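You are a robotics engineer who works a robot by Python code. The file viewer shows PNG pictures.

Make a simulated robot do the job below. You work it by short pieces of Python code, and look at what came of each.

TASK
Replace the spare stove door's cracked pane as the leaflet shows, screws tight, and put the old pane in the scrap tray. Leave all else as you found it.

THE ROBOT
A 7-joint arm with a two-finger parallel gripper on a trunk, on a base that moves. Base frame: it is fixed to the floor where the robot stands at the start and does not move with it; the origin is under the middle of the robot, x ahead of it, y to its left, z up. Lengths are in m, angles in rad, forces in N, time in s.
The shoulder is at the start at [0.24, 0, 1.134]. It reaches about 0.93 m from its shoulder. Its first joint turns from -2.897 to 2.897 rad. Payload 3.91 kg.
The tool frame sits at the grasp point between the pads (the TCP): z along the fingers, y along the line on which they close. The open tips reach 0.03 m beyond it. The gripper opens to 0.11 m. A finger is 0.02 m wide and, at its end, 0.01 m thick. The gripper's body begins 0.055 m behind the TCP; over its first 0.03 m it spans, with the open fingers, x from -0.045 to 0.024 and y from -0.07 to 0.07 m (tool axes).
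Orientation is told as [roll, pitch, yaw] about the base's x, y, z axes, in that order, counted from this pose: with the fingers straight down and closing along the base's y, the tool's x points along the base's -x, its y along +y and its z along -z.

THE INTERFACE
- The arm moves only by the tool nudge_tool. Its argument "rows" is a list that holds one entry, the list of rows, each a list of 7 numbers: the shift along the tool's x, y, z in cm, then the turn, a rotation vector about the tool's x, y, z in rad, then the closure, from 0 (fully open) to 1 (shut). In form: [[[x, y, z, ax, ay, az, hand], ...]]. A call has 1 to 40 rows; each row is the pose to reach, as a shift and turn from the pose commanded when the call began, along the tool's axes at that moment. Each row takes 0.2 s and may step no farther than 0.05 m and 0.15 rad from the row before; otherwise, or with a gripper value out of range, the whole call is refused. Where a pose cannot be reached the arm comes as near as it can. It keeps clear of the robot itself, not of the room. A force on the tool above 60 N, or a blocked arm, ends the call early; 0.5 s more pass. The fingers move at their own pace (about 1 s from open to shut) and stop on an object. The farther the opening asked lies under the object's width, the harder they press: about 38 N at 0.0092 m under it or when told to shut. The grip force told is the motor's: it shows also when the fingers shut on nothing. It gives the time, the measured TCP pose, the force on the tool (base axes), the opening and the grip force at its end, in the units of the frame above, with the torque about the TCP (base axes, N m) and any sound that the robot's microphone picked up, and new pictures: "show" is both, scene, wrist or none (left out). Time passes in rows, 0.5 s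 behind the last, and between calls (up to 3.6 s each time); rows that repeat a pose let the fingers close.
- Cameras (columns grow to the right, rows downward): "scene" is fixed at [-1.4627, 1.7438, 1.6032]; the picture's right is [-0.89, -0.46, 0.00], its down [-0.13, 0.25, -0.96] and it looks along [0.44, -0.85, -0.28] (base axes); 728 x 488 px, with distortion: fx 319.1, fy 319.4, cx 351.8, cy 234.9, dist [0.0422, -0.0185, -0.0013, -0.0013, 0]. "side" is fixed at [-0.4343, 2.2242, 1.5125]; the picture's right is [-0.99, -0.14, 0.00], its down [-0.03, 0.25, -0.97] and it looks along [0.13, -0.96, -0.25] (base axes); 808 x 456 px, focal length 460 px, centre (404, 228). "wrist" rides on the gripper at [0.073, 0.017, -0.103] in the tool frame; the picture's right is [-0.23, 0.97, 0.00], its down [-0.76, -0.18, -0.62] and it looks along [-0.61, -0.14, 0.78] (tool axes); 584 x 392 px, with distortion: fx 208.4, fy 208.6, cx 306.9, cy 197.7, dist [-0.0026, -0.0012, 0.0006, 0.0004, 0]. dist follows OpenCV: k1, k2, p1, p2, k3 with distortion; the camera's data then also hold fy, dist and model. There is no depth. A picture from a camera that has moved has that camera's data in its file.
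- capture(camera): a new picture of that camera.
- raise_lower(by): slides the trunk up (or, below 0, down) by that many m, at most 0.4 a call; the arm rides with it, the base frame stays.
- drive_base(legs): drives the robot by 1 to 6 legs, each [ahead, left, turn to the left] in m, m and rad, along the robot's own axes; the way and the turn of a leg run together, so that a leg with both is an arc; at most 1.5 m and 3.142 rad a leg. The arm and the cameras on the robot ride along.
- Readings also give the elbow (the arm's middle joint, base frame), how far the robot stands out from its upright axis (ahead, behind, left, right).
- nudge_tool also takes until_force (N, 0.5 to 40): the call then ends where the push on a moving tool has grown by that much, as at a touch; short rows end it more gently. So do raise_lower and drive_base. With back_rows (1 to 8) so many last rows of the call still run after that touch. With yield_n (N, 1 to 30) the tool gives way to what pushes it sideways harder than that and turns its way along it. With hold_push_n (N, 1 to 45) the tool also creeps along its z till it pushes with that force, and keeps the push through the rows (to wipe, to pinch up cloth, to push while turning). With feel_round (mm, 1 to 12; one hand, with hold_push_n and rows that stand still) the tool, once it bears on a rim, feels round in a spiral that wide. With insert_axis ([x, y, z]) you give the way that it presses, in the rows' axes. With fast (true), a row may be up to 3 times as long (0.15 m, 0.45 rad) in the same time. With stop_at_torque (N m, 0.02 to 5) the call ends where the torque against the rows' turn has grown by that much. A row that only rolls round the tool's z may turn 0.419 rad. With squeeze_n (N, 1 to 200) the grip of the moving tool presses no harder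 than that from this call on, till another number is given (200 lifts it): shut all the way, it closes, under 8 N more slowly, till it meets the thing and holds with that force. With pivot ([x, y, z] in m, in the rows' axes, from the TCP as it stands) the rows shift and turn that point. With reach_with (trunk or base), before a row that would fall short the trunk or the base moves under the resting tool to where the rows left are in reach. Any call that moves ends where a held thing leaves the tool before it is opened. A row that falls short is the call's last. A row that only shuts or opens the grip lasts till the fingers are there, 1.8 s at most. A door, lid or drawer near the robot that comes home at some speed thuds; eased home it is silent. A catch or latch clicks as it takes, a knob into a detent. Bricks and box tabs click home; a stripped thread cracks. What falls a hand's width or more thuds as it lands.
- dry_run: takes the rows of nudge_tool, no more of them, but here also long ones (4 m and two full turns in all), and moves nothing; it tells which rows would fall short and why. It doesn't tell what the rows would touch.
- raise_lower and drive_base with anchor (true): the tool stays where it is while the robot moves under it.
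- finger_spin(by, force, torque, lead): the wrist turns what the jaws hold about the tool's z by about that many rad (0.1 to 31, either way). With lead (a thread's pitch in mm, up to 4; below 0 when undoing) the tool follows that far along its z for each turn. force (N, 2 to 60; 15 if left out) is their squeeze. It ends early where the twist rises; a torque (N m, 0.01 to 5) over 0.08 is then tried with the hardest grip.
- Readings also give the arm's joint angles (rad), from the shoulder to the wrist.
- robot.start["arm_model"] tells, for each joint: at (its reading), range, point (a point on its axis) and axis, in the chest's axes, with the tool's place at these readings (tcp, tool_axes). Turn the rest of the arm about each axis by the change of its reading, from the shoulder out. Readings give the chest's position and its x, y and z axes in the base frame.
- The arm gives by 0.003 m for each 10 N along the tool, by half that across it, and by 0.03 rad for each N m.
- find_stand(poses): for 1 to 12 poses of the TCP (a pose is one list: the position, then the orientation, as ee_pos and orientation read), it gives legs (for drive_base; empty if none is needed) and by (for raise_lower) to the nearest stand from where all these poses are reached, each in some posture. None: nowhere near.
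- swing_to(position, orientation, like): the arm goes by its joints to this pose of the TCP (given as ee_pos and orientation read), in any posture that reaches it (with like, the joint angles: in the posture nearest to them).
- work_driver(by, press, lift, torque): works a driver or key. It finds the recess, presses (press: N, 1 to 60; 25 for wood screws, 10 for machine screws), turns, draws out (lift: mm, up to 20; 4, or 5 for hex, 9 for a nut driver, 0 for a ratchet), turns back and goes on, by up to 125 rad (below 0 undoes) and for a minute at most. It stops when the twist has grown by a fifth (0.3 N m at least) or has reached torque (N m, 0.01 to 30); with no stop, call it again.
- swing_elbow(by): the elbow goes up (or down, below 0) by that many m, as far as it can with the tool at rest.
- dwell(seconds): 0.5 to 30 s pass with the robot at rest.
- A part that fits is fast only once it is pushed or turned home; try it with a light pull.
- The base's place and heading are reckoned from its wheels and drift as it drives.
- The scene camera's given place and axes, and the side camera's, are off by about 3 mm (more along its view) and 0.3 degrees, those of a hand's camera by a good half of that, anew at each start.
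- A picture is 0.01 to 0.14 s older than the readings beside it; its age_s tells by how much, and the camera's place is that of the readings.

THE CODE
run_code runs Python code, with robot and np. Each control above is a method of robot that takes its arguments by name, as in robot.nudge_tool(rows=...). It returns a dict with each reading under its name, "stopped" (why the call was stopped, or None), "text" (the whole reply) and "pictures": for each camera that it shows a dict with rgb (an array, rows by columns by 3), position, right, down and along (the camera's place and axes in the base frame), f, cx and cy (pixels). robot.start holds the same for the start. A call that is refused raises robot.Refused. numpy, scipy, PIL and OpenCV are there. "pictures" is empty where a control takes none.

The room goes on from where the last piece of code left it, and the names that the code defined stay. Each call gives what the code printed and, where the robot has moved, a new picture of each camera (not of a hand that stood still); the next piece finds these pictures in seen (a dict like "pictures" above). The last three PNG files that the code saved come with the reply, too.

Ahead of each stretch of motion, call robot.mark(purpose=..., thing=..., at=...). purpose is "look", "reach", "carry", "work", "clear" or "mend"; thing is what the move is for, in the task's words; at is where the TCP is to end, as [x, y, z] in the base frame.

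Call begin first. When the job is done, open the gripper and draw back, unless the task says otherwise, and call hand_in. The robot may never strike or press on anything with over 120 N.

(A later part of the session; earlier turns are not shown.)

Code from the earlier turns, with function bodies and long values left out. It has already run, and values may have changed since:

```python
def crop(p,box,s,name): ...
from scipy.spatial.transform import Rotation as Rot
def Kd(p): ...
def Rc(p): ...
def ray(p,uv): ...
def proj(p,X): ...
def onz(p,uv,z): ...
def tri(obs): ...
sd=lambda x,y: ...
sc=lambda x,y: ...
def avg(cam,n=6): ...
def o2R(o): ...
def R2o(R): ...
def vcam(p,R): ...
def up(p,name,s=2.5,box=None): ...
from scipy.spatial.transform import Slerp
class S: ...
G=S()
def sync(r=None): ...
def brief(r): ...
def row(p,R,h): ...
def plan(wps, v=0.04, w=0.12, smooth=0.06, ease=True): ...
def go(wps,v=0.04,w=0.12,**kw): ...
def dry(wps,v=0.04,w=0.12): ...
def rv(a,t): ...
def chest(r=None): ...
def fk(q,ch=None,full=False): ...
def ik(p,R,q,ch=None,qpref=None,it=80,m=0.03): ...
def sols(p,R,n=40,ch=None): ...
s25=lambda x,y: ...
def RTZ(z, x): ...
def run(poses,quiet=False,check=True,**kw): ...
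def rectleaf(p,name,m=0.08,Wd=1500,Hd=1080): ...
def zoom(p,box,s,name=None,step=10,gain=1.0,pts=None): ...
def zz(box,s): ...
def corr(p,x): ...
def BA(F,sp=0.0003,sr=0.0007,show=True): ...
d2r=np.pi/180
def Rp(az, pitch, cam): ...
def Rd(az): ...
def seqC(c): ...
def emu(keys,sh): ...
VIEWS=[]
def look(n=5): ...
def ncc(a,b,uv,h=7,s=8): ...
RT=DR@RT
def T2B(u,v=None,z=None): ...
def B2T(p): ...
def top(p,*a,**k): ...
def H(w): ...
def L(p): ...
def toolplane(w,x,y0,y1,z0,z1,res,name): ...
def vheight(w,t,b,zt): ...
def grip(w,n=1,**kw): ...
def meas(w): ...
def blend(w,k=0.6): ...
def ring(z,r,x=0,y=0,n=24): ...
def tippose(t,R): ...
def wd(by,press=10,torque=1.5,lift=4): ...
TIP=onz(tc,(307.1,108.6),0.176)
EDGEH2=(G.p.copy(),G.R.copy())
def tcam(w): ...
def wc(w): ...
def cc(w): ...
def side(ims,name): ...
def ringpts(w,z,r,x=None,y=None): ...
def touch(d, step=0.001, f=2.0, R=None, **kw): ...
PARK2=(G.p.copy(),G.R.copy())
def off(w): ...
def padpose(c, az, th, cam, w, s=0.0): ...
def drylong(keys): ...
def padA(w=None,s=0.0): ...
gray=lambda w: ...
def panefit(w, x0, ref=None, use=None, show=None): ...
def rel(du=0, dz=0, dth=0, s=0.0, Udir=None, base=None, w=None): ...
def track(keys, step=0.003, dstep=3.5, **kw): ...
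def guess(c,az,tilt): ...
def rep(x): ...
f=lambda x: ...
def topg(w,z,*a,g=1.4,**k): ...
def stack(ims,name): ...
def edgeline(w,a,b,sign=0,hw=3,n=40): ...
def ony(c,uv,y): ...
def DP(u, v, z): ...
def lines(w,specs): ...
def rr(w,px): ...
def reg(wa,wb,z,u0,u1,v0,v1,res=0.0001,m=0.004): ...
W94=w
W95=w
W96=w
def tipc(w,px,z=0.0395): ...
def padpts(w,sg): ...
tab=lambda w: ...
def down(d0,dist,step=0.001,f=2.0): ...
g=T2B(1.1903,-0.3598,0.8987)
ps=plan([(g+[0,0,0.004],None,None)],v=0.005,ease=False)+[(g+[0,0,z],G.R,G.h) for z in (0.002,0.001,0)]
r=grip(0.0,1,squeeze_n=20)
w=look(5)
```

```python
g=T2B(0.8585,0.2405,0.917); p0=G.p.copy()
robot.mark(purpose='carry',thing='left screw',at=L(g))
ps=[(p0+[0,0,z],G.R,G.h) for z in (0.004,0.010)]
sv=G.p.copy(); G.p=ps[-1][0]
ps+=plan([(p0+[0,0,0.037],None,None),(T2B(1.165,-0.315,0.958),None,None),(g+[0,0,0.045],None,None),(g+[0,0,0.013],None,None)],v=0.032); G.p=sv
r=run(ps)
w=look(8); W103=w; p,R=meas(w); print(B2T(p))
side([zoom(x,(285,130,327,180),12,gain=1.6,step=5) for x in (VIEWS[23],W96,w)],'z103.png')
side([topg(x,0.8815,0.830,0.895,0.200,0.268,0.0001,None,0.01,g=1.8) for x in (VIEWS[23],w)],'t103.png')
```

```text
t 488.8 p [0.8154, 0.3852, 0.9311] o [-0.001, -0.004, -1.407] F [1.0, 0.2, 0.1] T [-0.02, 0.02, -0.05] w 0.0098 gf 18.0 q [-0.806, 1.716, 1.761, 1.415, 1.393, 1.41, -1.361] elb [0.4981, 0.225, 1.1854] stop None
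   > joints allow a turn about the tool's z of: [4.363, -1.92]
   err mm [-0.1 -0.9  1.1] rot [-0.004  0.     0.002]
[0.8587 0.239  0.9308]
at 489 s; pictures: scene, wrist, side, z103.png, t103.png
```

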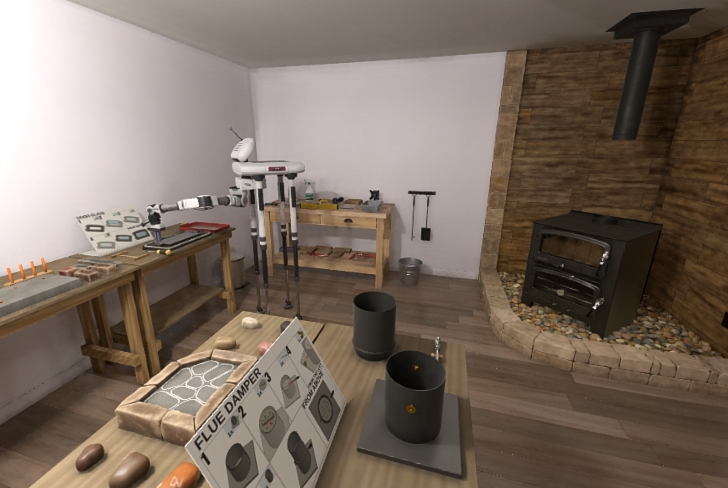

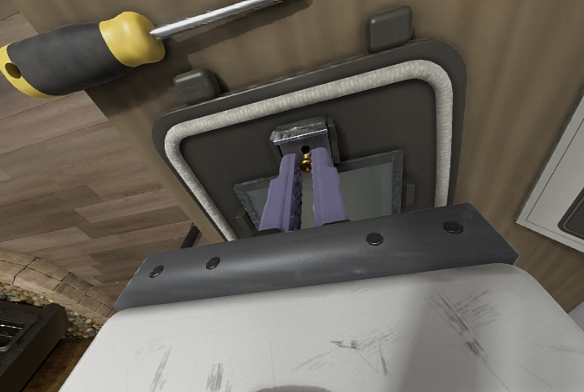

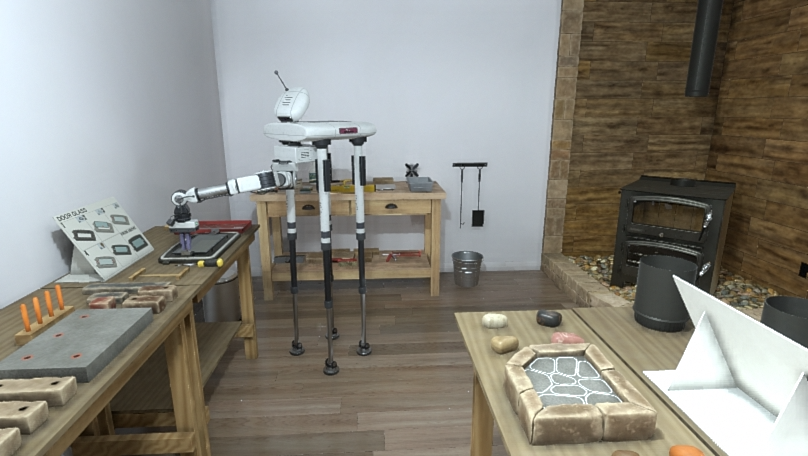

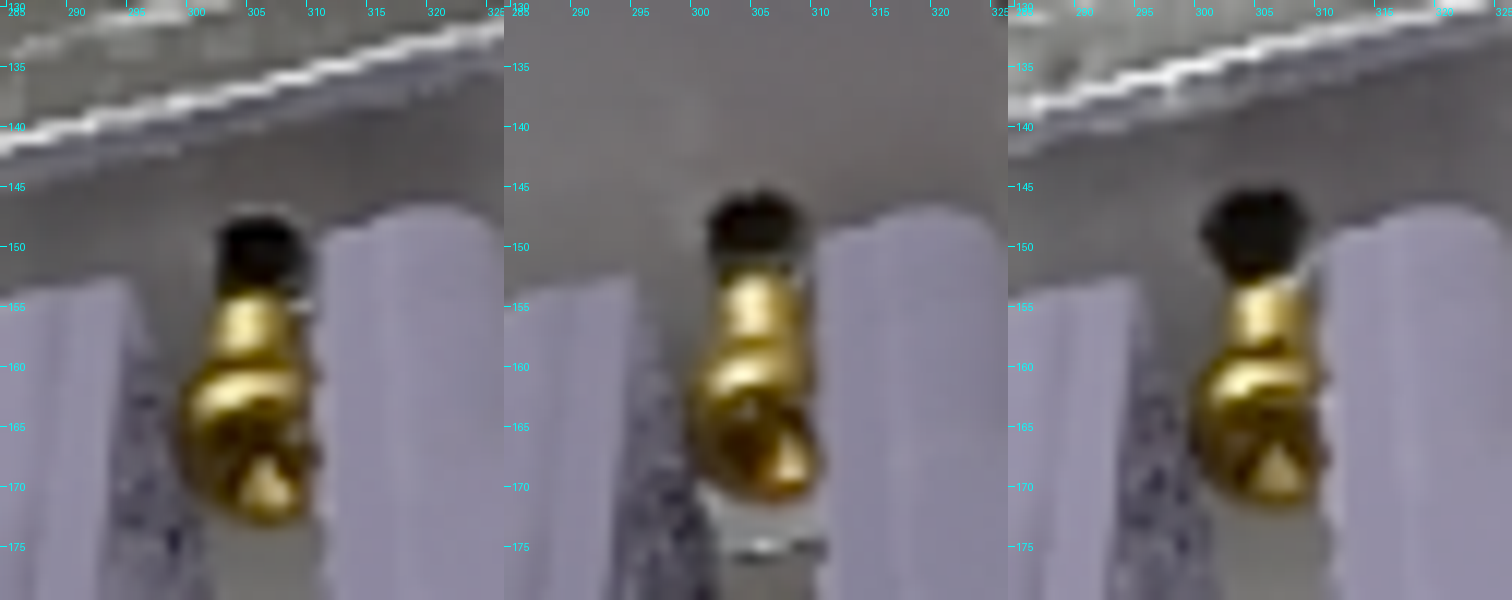

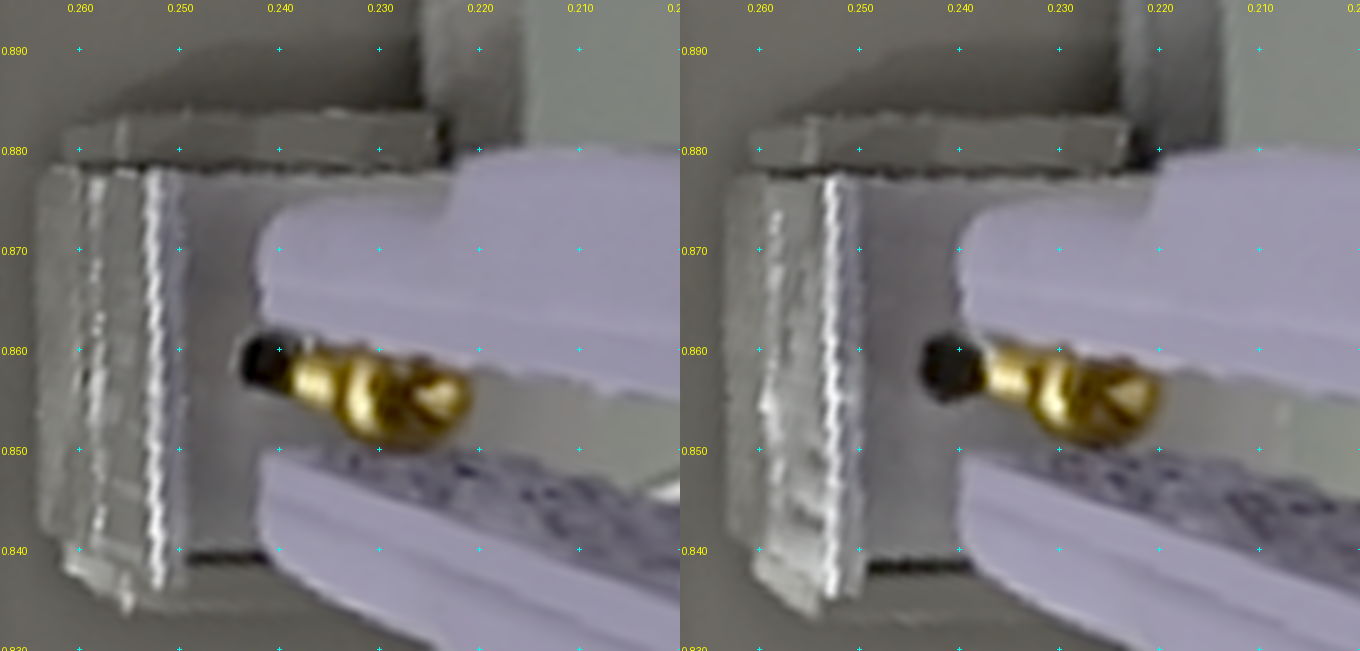

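```python
t=tipc(W103,(306.0,152.7),0.0425); p,R=meas(W103); print(t,B2T(p+R@t))
r=go([(G.p+RT@np.array([-0.0003,0.0015,-0.0045]),None,None)],v=0.003)
w=look(8); W104=w; p,R=meas(w); print(B2T(p),B2T(p+R@t))
pp=np.vstack([ringpts(w,p[2]-0.8815,0.00325,t[0],t[1])])
side([zoom(w,(290,138,322,178),20,gain=1.8,step=5),zoom(w,(290,138,322,178),20,gain=1.8,pts=pp,step=5)],'z104.png')
```

```text
[-0.0003 -0.0003  0.0425] [0.8583 0.2385 0.8883]
t 489.8 p [0.8149, 0.3873, 0.9262] o [-0.001, -0.004, -1.407] F [0.2, 0.2, -0.6] T [-0.01, 0.0, 0.01] w 0.0098 gf 18.5 q [-0.805, 1.709, 1.766, 1.41, 1.4, 1.405, -1.358] elb [0.4979, 0.2242, 1.1842] stop None
   > joints allow a turn about the tool's z of: [4.363, -1.92]
   err mm [-0.1 -0.3  0.7] rot [-0.004  0.     0.002]
[0.8581 0.2419 0.9259] [0.8578 0.2414 0.8834]
at 490 s; pictures: scene, wrist, side, z104.png
```

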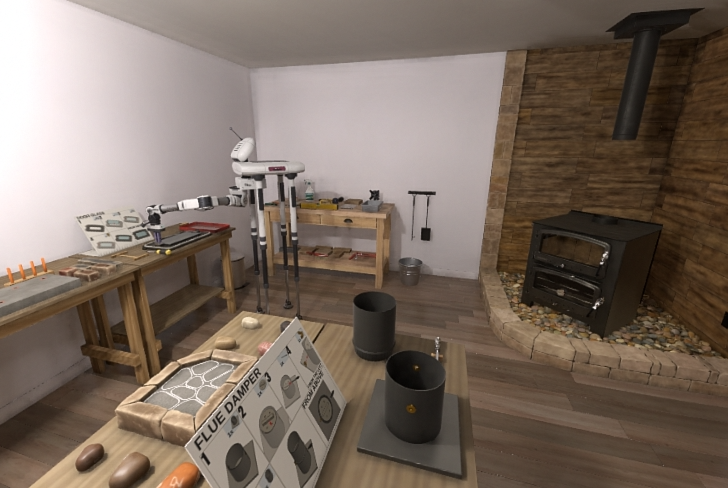

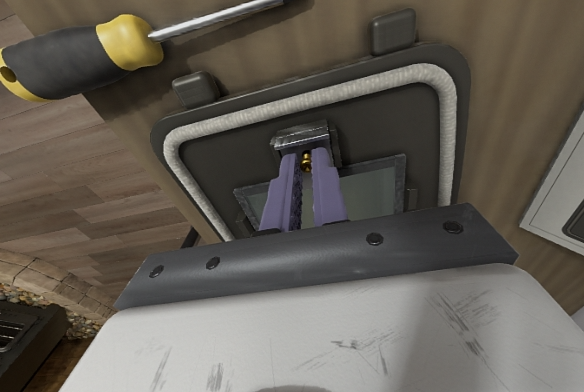

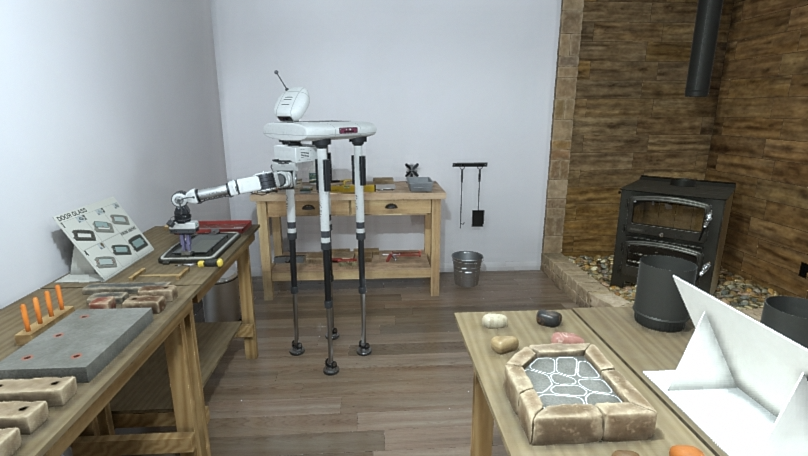

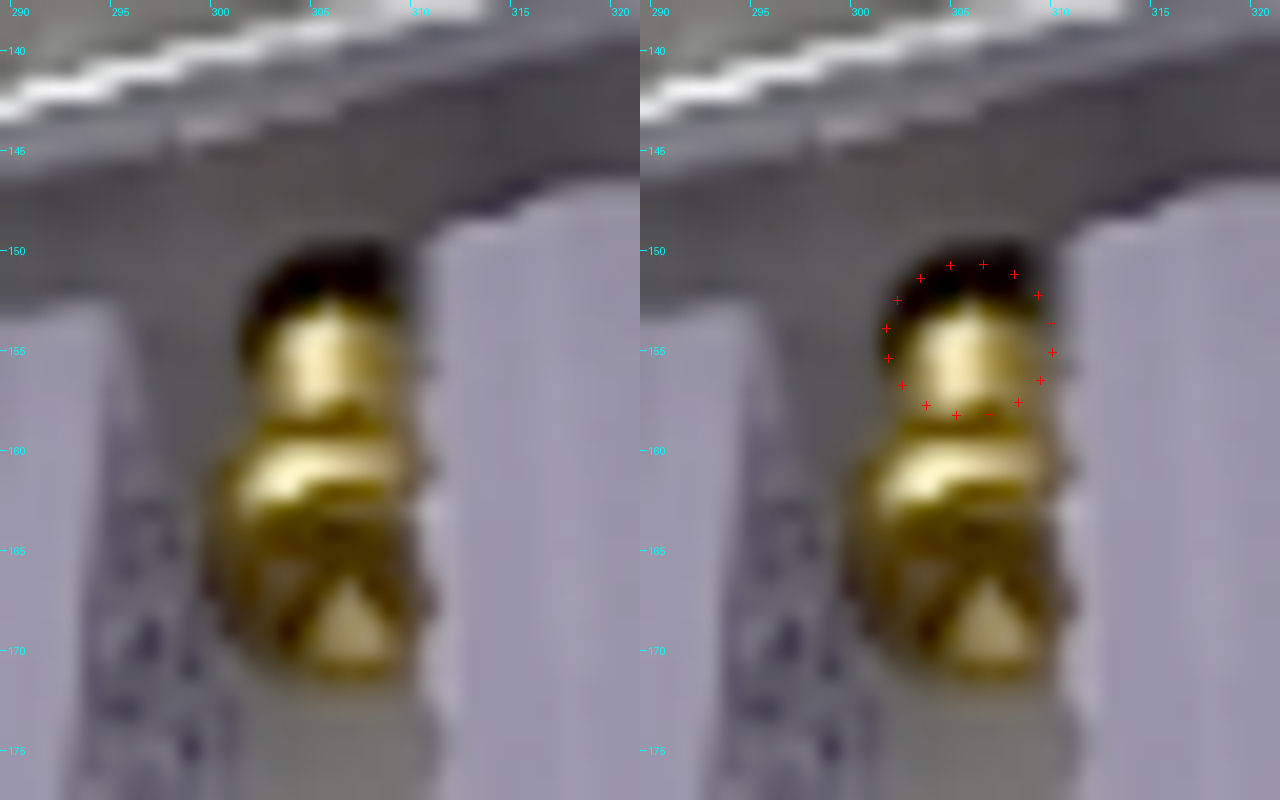

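```python
w=down([0.0,0.0002,0],0.0106); W105=w
side([zoom(x,(285,138,327,185),16,gain=1.8,step=5) for x in (VIEWS[22],w)],'z105.png')
```

```text
t 492.4 p [0.8153, 0.3864, 0.9166] o [-0.001, -0.004, -1.407] F [1.2, 0.4, 0.5] T [0.0, 0.0, 0.0] w 0.0093 gf 23.7 q [-0.803, 1.698, 1.775, 1.408, 1.407, 1.393, -1.358] elb [0.4979, 0.2247, 1.1798] stop stopped in row 10: the force on the tool changed by as much as was asked; the commanded pose now lies on the row's line, as far along as the tool got
   > joints allow a turn about the tool's z of: [4.363, -1.92]
   > stopped in row 10: the force on the tool changed by as much as was asked; the commanded pose now lies on the row's line, as far along as the tool got
   err mm [0. 0. 0.] rot [0. 0. 0.]
   at [0.8584 0.2411 0.9175]
at 492 s; pictures: scene, wrist, side, z105.png
```

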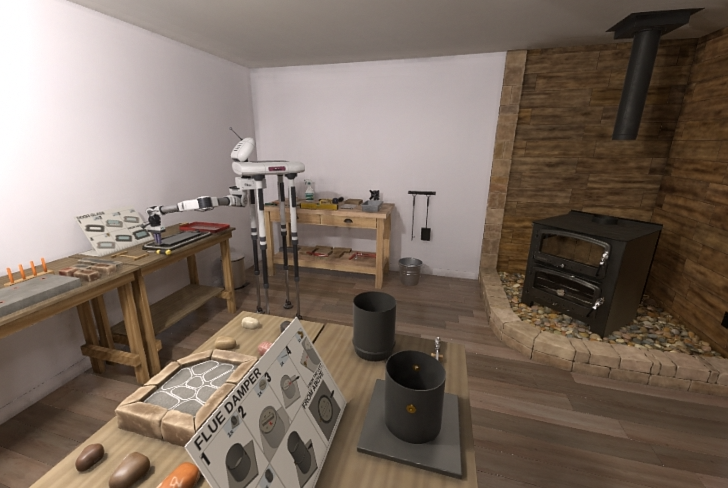

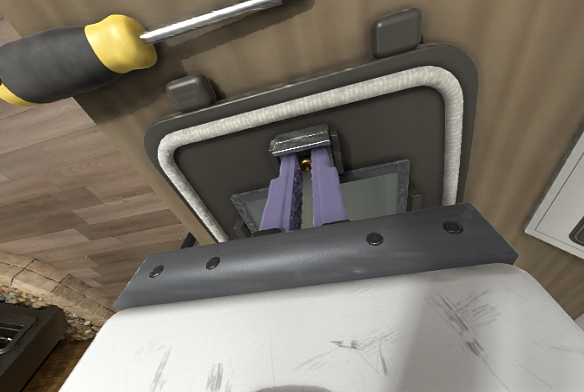

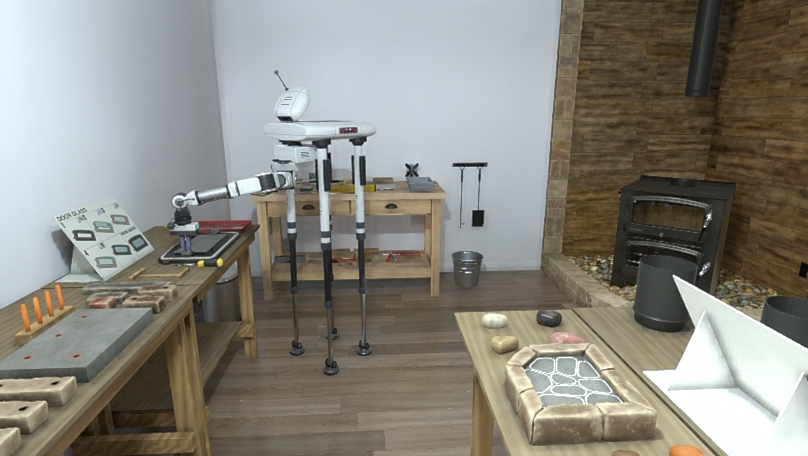

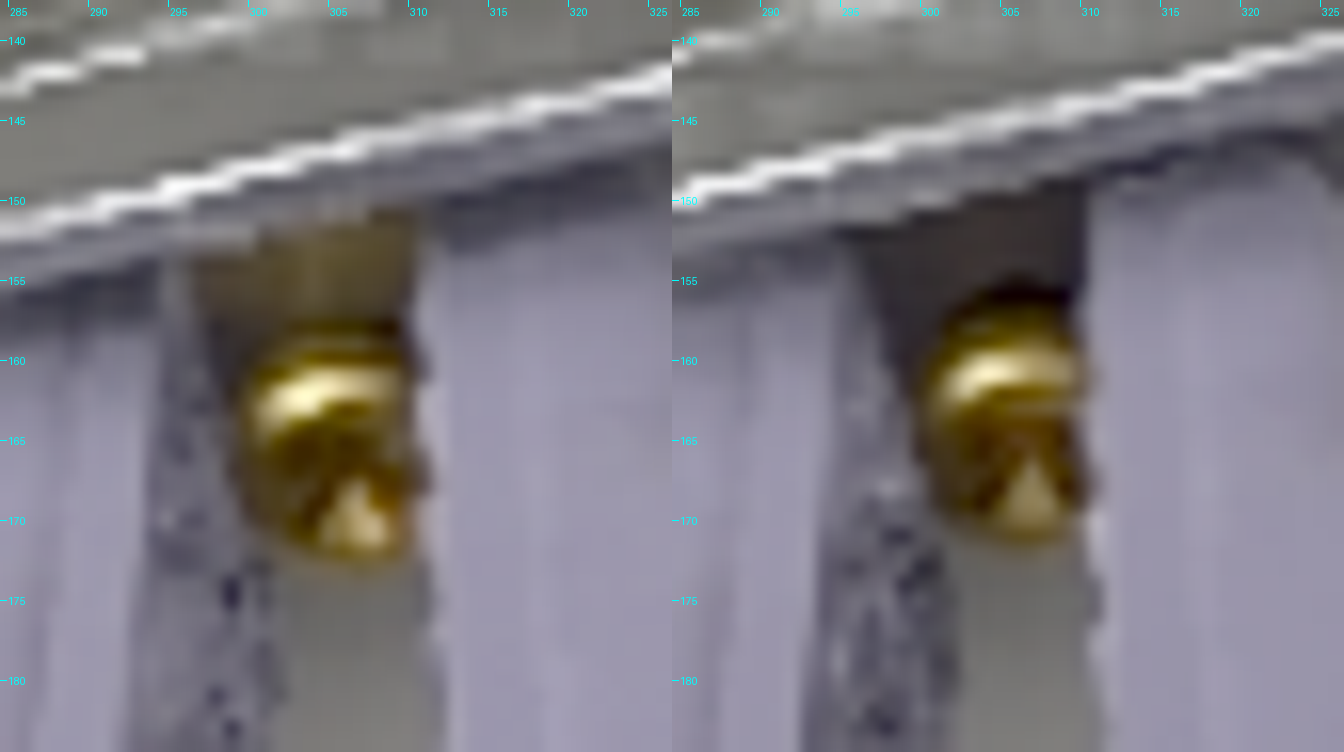

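```python
robot.mark(purpose='clear',thing='left screw',at=L(G.p+[0,0,0.03]))
r=grip(0.02,1)
w=look(5); W106=w; print(B2T(meas(w)[0]))
side([zoom(x,(280,138,335,200),12,gain=1.5,step=5) for x in (VIEWS[21],w)],'z106.png')
print('driver shift',reg(VIEWS[21],w,0.868,0.74,0.80,0.318,0.345))
g=EDGEH2[0]; Rs=Slerp([0,1],Rot.from_matrix([G.R,EDGEH2[1]]))
robot.mark(purpose='reach',thing='screwdriver',at=L(g))
wps=[(G.p+[0,0,0.03],None,None),(T2B(0.83,0.255,0.965),Rs(0.18).as_matrix(),H(0.03)),(T2B(0.745,0.31,0.96),Rs(0.75).as_matrix(),H(0.044)),(g+[0,0,0.05],EDGEH2[1],H(0.044)),(g+[0,0,0.032],None,None)]
ps=plan(wps,v=0.03,w=0.125); print(len(ps))
r=run(ps,squeeze_n=200)
w=look(5); W107=w; print(B2T(meas(w)[0]))
side([topg(x,0.865,0.69,0.90,0.28,0.39,0.0003,None,0.01) for x in (VIEWS[19],w)],'t107.png')
```

```text
t 492.9 p [0.8125, 0.3883, 0.917] o [-0.001, -0.003, -1.407] F [-0.5, -0.9, -0.2] T [-0.01, -0.02, -0.01] w 0.0202 gf 0.0 q [-0.806, 1.698, 1.775, 1.408, 1.407, 1.393, -1.354] elb [0.496, 0.2251, 1.1804] stop None
   > mean force: [0.19, -0.87, 0.25]
   > joints allow a turn about the tool's z of: [4.363, -1.92]
   err mm [-2.5  0.5 -0.5] rot [-0.003  0.001  0.002]
[0.8564 0.2423 0.917 ]
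driver shift (array([-0.0003, -0.0009]), np.float32(0.9605599))
20
t 497.5 p [0.6446, 0.4527, 0.8966] o [0.25, 1.541, -2.734] F [-0.5, -0.6, 0.7] T [-0.02, 0.04, -0.03] w 0.0445 gf 0.0 q [-1.464, 0.813, 1.239, 1.335, 0.881, 1.091, 1.47] elb [0.3488, 0.0718, 0.9064] stop None
   > joints allow a turn about the tool's z of: [1.571, -5.411]
   err mm [-1.  -0.8 -0.5] rot [-0.005 -0.002  0.   ]
[0.7006 0.3331 0.8964]
at 498 s; pictures: scene, wrist, side, z106.png, t107.png
```

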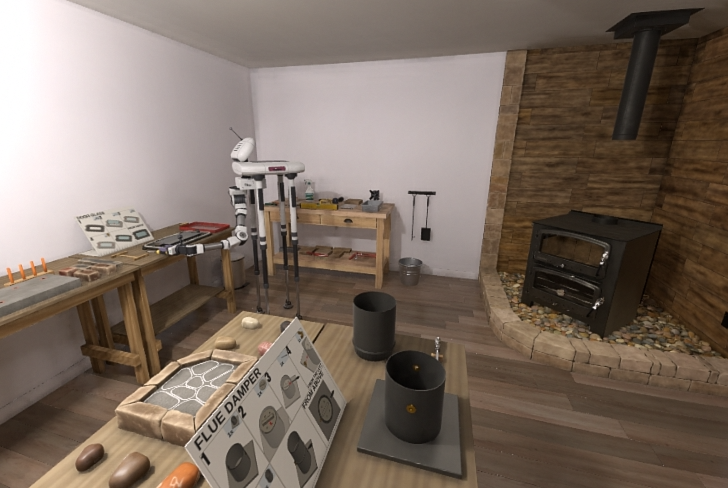

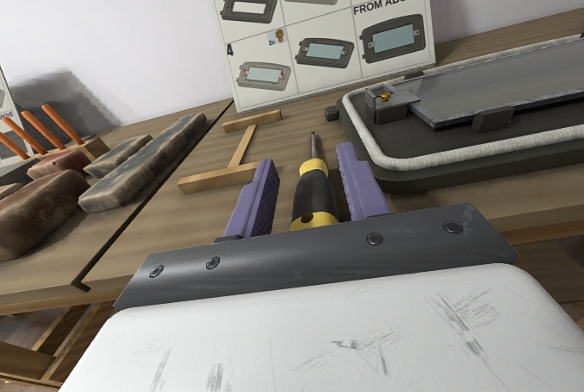

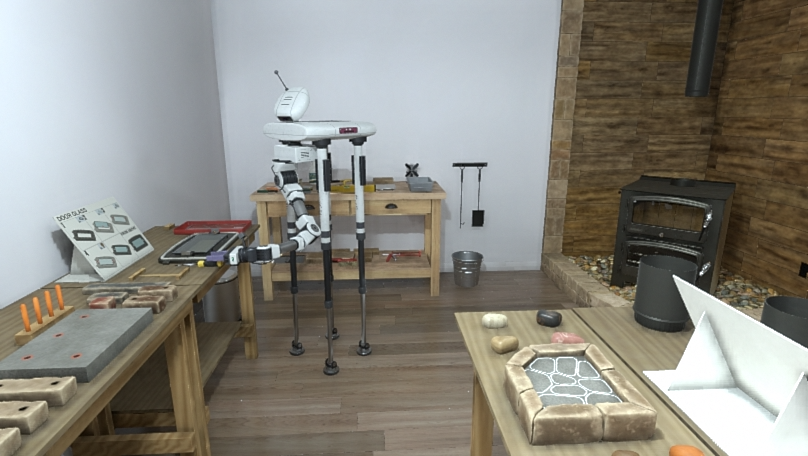

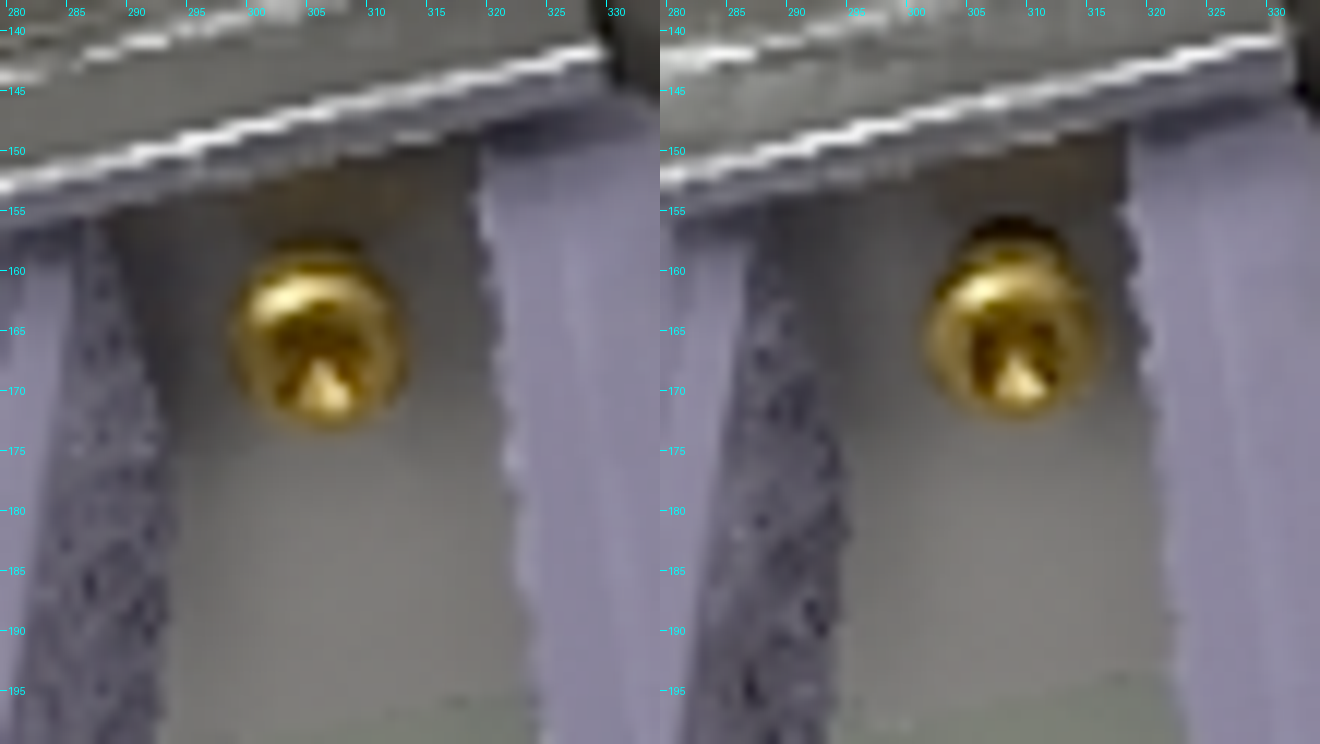

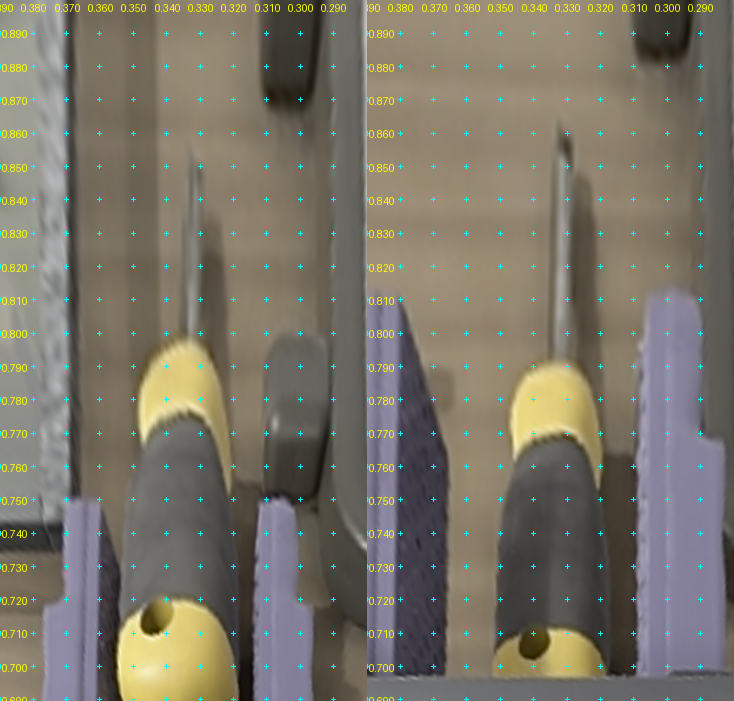

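```python
zoom(W107,(355,75,425,125),16,'z107.png',gain=1.4,step=5)
r=go([(EDGEH2[0],None,None)],v=0.008)
r=grip(0.0,1,squeeze_n=200)
w=look(5); W108=w; print(B2T(meas(w)[0]))
side([zoom(x,(270,90,350,230),6,gain=1.2) for x in (VIEWS[7],w)],'z108.png')
assert 0.03<r['grip_width']<0.036
print(TIP)
for i in (8,9,10,11,12,13,14,15,16,17): p,R=meas(VIEWS[i]); print(i,B2T(p),B2T(p+R@TIP),VIEWS[i]['r']['force'])
print(VIEWS[10]['r']['text'])
```

```text
t 499.0 p [0.6452, 0.4538, 0.8654] o [0.246, 1.54, -2.736] F [0.3, -0.3, 0.9] T [-0.03, -0.01, 0.01] w 0.0445 gf 0.0 q [-1.442, 0.78, 1.234, 1.265, 0.881, 1.117, 1.541] elb [0.3587, 0.0697, 0.8956] stop None
   > joints allow a turn about the tool's z of: [1.571, -5.411]
   err mm [-0.4  0.3  0.3] rot [-0.005 -0.001  0.002]
t 500.6 p [0.6453, 0.4537, 0.8655] o [0.245, 1.539, -2.739] F [0.3, -0.3, 0.6] T [0.02, 0.03, -0.02] w 0.0329 gf 37.4 q [-1.442, 0.78, 1.236, 1.265, 0.881, 1.117, 1.541] elb [0.3587, 0.0697, 0.8956] stop None
   > mean force: [-0.08, 0.06, 0.03]
   > joints allow a turn about the tool's z of: [1.571, -5.411]
   err mm [-0.3  0.2  0.4] rot [-0.005 -0.     0.   ]
[0.7011 0.3345 0.8646]
[-0.0019 -0.0002  0.176 ]
8 [0.8567 0.2407 1.0765] [0.8555 0.2408 0.9005] [-0.5, 0.8, -1.6]
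9 [0.8601 0.2402 1.0674] [0.8588 0.2401 0.8914] [0.3, -0.3, -1.0]
10 [0.858  0.2396 1.0694] [0.8564 0.2397 0.8934] [-1.1, 0.1, -0.7]
11 [0.8587 0.24   1.0712] [0.8574 0.2414 0.8952] [-0.2, 0.8, -1.1]
12 [0.8589 0.24   1.0718] [0.858  0.2417 0.8958] [0.7, 0.4, -0.8]
13 [ 0.8619 -0.1207  1.0763] [ 0.8597 -0.1214  0.9003] [0.1, 0.1, -2.1]
14 [ 0.8657 -0.1201  1.0672] [ 0.8633 -0.1194  0.8912] [-0.7, -0.4, -0.7]
15 [ 0.8621 -0.1191  1.0694] [ 0.861  -0.117   0.8934] [0.3, -0.2, -0.5]
16 [ 0.8629 -0.1207  1.072 ] [ 0.8631 -0.1175  0.896 ] [0.0, 0.1, -1.1]
17 [ 0.8627 -0.1196  1.072 ] [ 0.8639 -0.1172  0.896 ] [-0.5, 0.1, -0.1]
time_s: 101.0
ee_pos: [0.8146, 0.3853, 1.0688]
orientation: [-0.003, 0.017, -0.48]
force: [-1.1, 0.1, -0.7]
ft_torque: [0.01, 0.03, -0.01]
grip_width: 0.0328
gripper_force: 38.4
joint angles: [-0.792, 1.97, 1.696, 1.339, 1.168, 1.56, -2.222]
elbow: [0.5076, 0.2057, 1.2693]
trunk travel left (down, up): [-0.648, 0.034]
robot x, y, heading: [0.3963, -0.3317, 0.957]
stands out: [0.887, 0.34, 0.34, 0.34]
chest position: [0.4708, -0.2136, 1.134]
chest axes: [[0.5781, 0.816, -0.0001], [-0.816, 0.5781, 0.0], [0.0, 0.0001, 1.0]]
turned: -13.945
at 501 s; pictures: scene, wrist, side, z107.png, z108.png
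```

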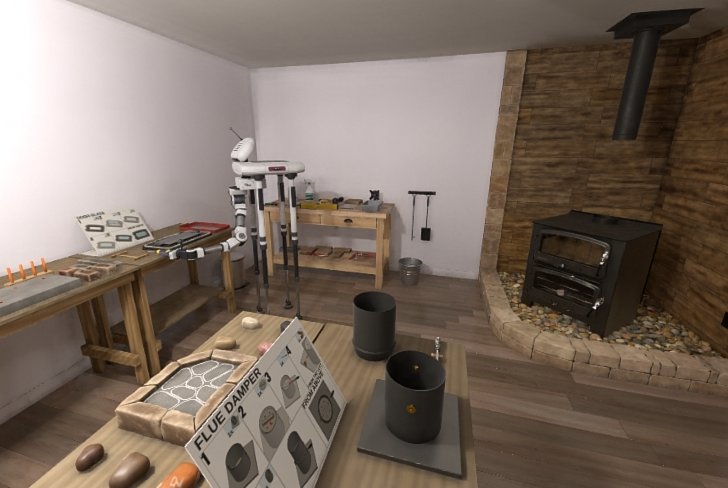

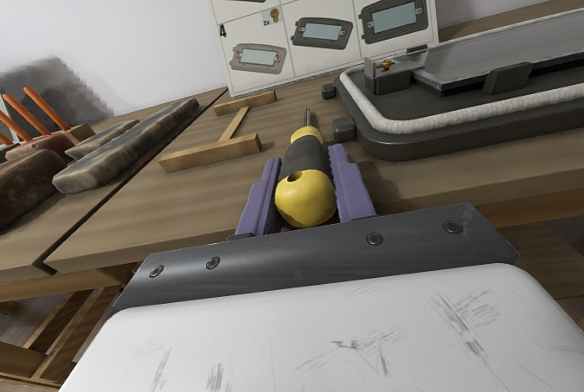

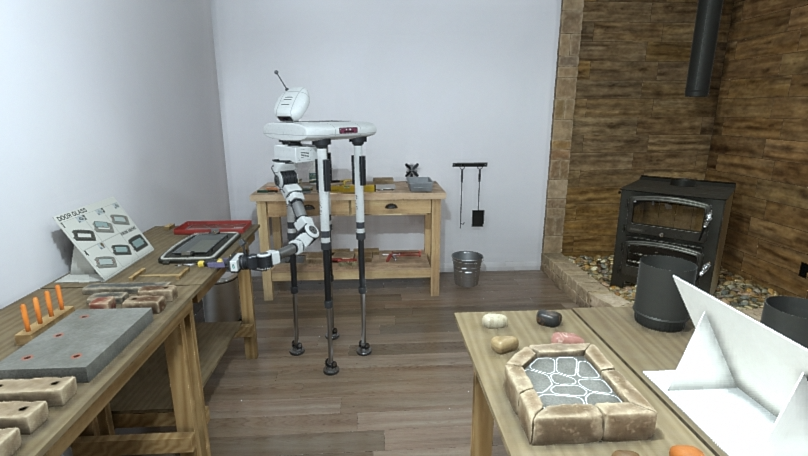

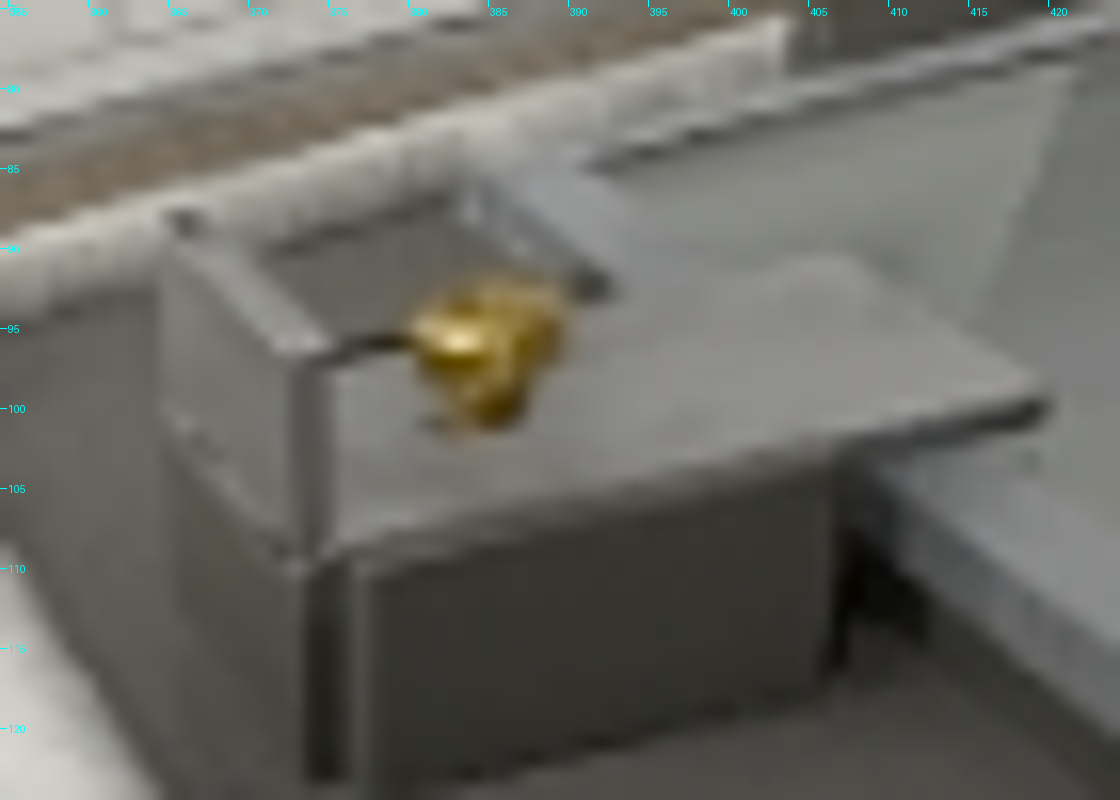

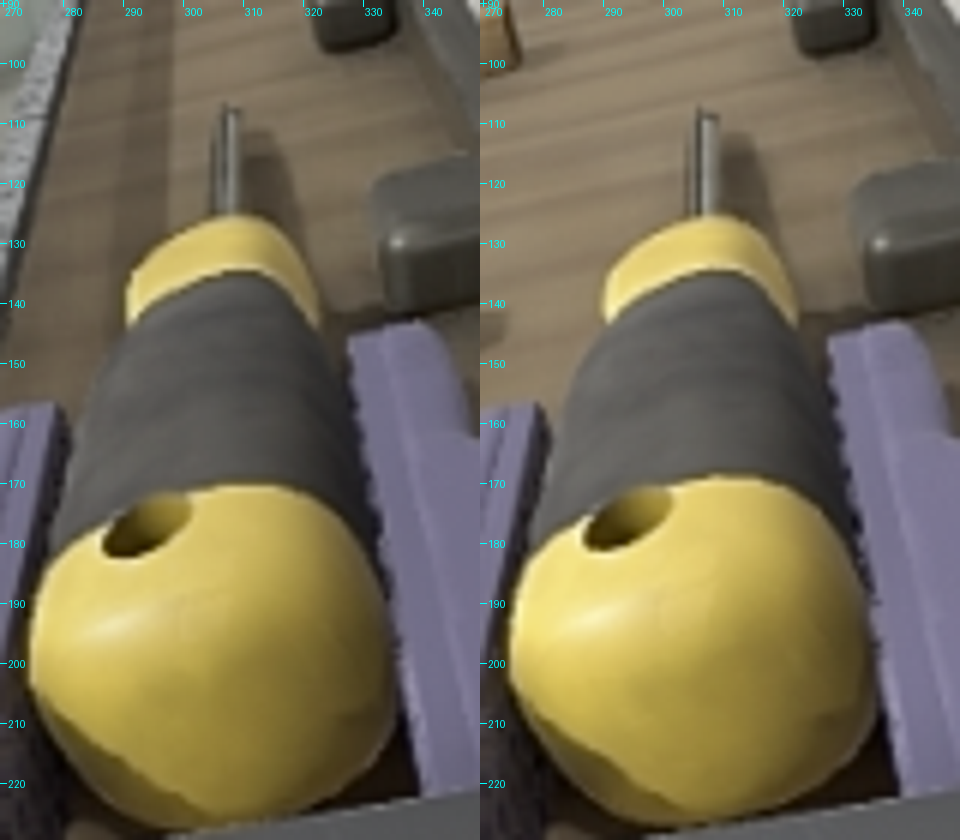

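```python
TIP=np.array([-0.0024,-0.0005,0.1765])
R9=Rd(0); g=tippose((0.8585,0.2405,0.9035),R9)
robot.mark(purpose='carry',thing='screwdriver',at=L(g))
wps=[(G.p+[0,0,0.04],None,None)]
for th,t_ in ((25,(0.878,0.315,0.93)),(58,(0.868,0.28,0.935)),(86,(0.860,0.246,0.93))):
    R_=Rp(0,th*d2r,'top'); wps.append((tippose(t_,R_),R_,None))
wps+=[(g+[0,0,0.012],R9,None),(g,R9,None)]
r=go(wps,v=0.03,w=0.12)
w=look(8); W109=w; p,R=meas(w); print(B2T(p),B2T(p+R@TIP))
side([zoom(x,(285,85,330,130),14,gain=1.4,step=5) for x in (VIEWS[8],w)],'z109.png')
```

```text
t 504.3 p [0.8178, 0.3875, 1.0805] o [0.006, 0.004, -2.979] F [-0.3, -0.7, -1.2] T [0.01, 0.01, -0.01] w 0.0329 gf 37.9 q [-0.799, 1.901, 1.609, 1.325, 1.236, 1.611, 0.264] elb [0.5049, 0.2106, 1.2589] stop None
   > joints allow a turn about the tool's z of: [2.793, -3.316]
   err mm [-0.2  1.5  0.5] rot [-0.005 -0.005  0.001]
[0.8604 0.2419 1.0797] [0.8588 0.2415 0.9032]
at 504 s; pictures: scene, wrist, side, z109.png
```

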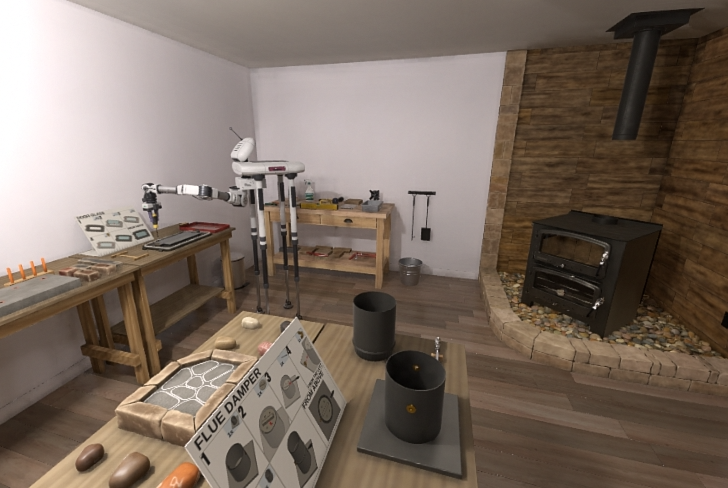

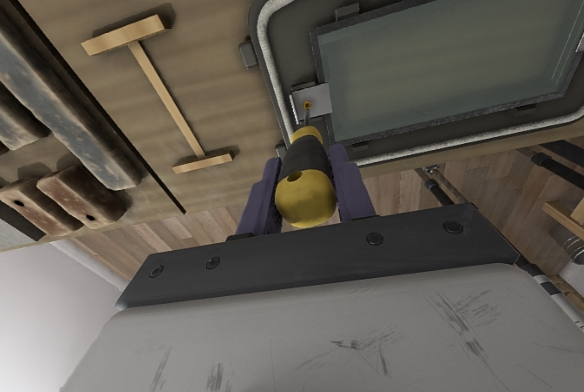

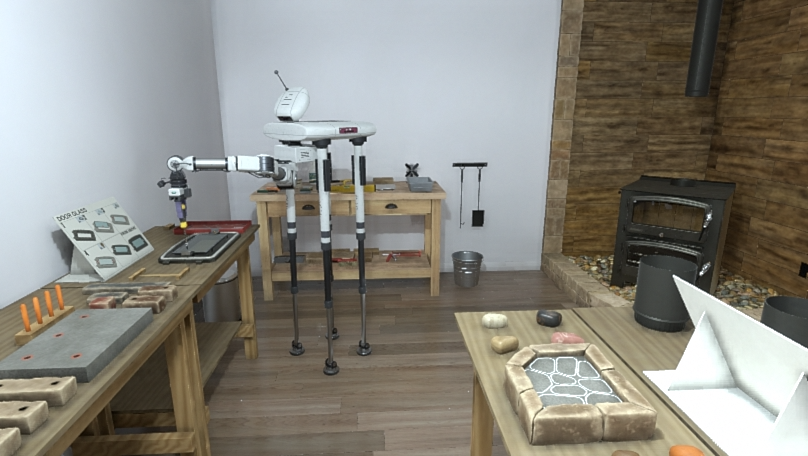

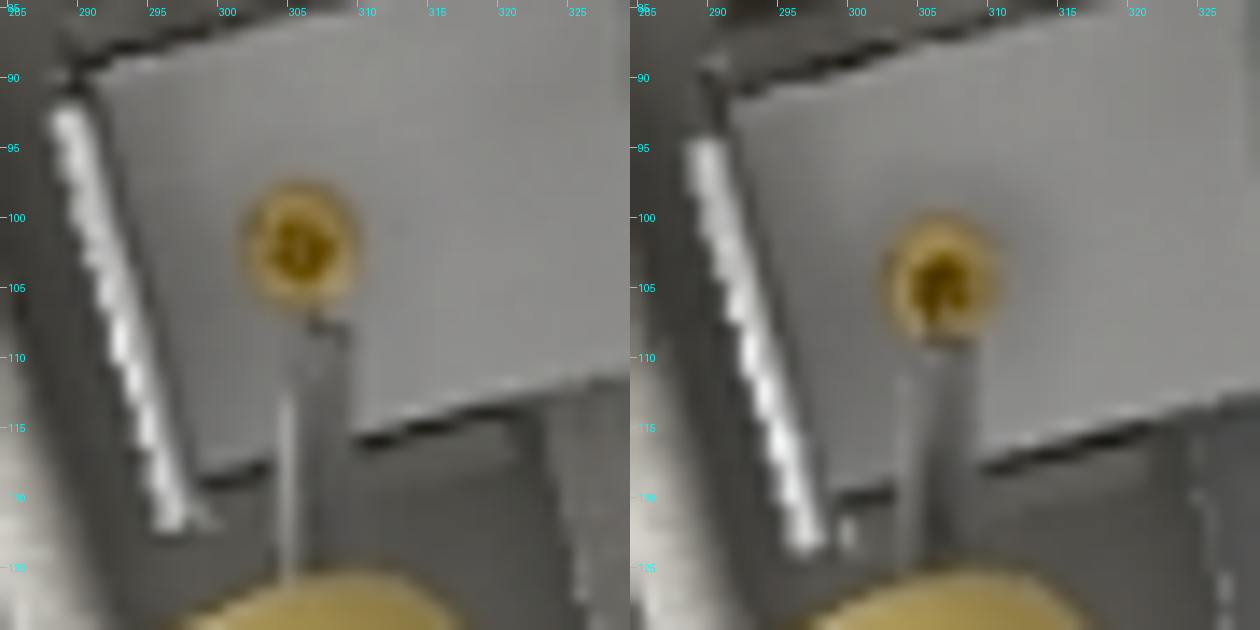

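```python
def aim(w,px,zh):
    p,R=meas(w); s=onz(tcam(w),px,p[2]-zh); d=R@(s-TIP); print('screw in tool',s,'move',RT.T@d); return d
p,R=meas(VIEWS[8]); print(onz(tcam(VIEWS[8]),(306.0,102.2),p[2]-0.8855), proj(tcam(w),TIP), proj(tcam(w),np.array([-0.0019,-0.0002,0.176])))
d=aim(W109,(306.6,104.7),0.8895)
assert np.linalg.norm(d[:2])<0.003
g=G.p+d+[0,0,0.006]
robot.mark(purpose='work',thing='left screw',at=L(g))
r=go([(g,None,None)],v=0.004)
w=look(8); W110=w; p,R=meas(w); print(B2T(p),B2T(p+R@TIP))
side([zoom(x,(285,85,330,130),14,gain=1.4,step=5) for x in (VIEWS[9],w)],'z110.png')
```

```text
[ 0.0018 -0.0001  0.191 ] [[306.4295 108.6783]] [[306.5678 108.3338]]
screw in tool [-0.0012  0.      0.1902] move [ 0.0013 -0.0006 -0.0137]
t 505.3 p [0.8192, 0.3863, 1.0727] o [0.004, 0.004, -2.979] F [-0.6, 0.0, -0.1] T [-0.02, 0.0, -0.01] w 0.0329 gf 37.9 q [-0.798, 1.892, 1.614, 1.332, 1.243, 1.6, 0.258] elb [0.5049, 0.2115, 1.2556] stop None
   > joints allow a turn about the tool's z of: [2.793, -3.316]
   err mm [-0.2  0.6  0.4] rot [-0.003 -0.005  0.001]
[0.8613 0.2405 1.0734] [0.8598 0.2403 0.8969]
at 505 s; pictures: scene, wrist, side, z110.png
```

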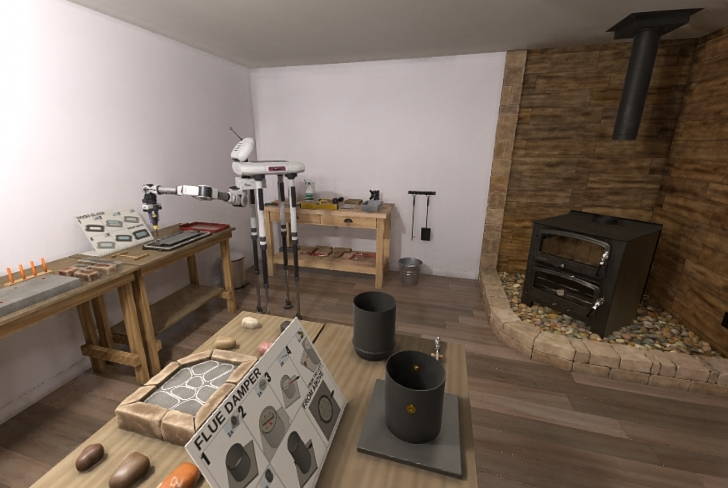

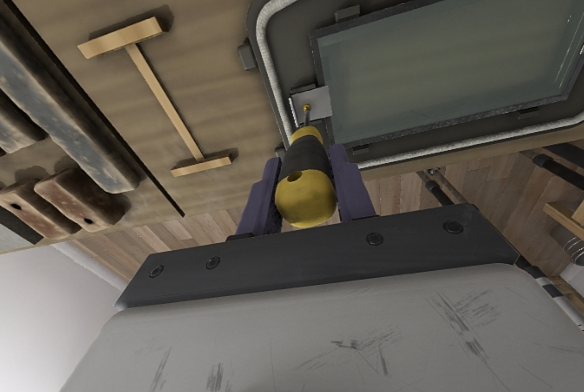

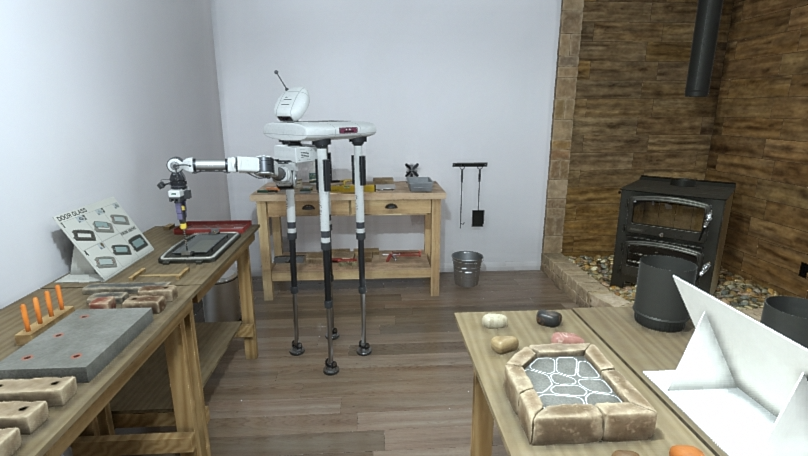

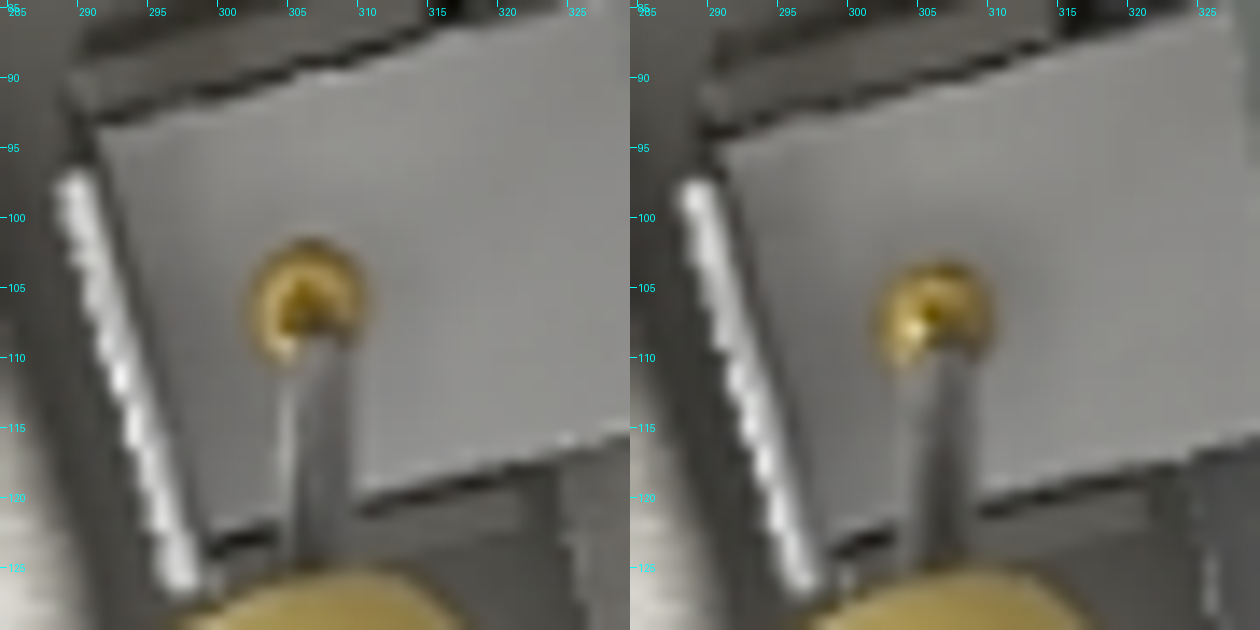

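```python
w=wd(45,press=10,torque=0.8,lift=4); W111=w
print(G.r['text'].split('chest axes')[-1])
zoom(w,(275,75,340,135),12,'z111.png',gain=1.4,step=5)
```

```text
t 562.3 p [0.8154, 0.3866, 1.0694] o [0.001, 0.025, 1.411] F [0.2, -0.7, -0.1] T [-0.01, -0.02, 0.03] w 0.0329 gf 37.2 q [-0.791, 1.751, 1.447, 1.323, 1.405, 1.747, 2.128] elb [0.5023, 0.2203, 1.2098] stop None
   > turned: 13.579
tip [0.8582 0.2393 0.8933] lean 1.4
: [[0.5781, 0.816, 0.0], [-0.816, 0.5781, 0.0], [0.0, 0.0, 1.0]]
turned: 13.579
at 562 s; pictures: scene, wrist, side, z111.png
```

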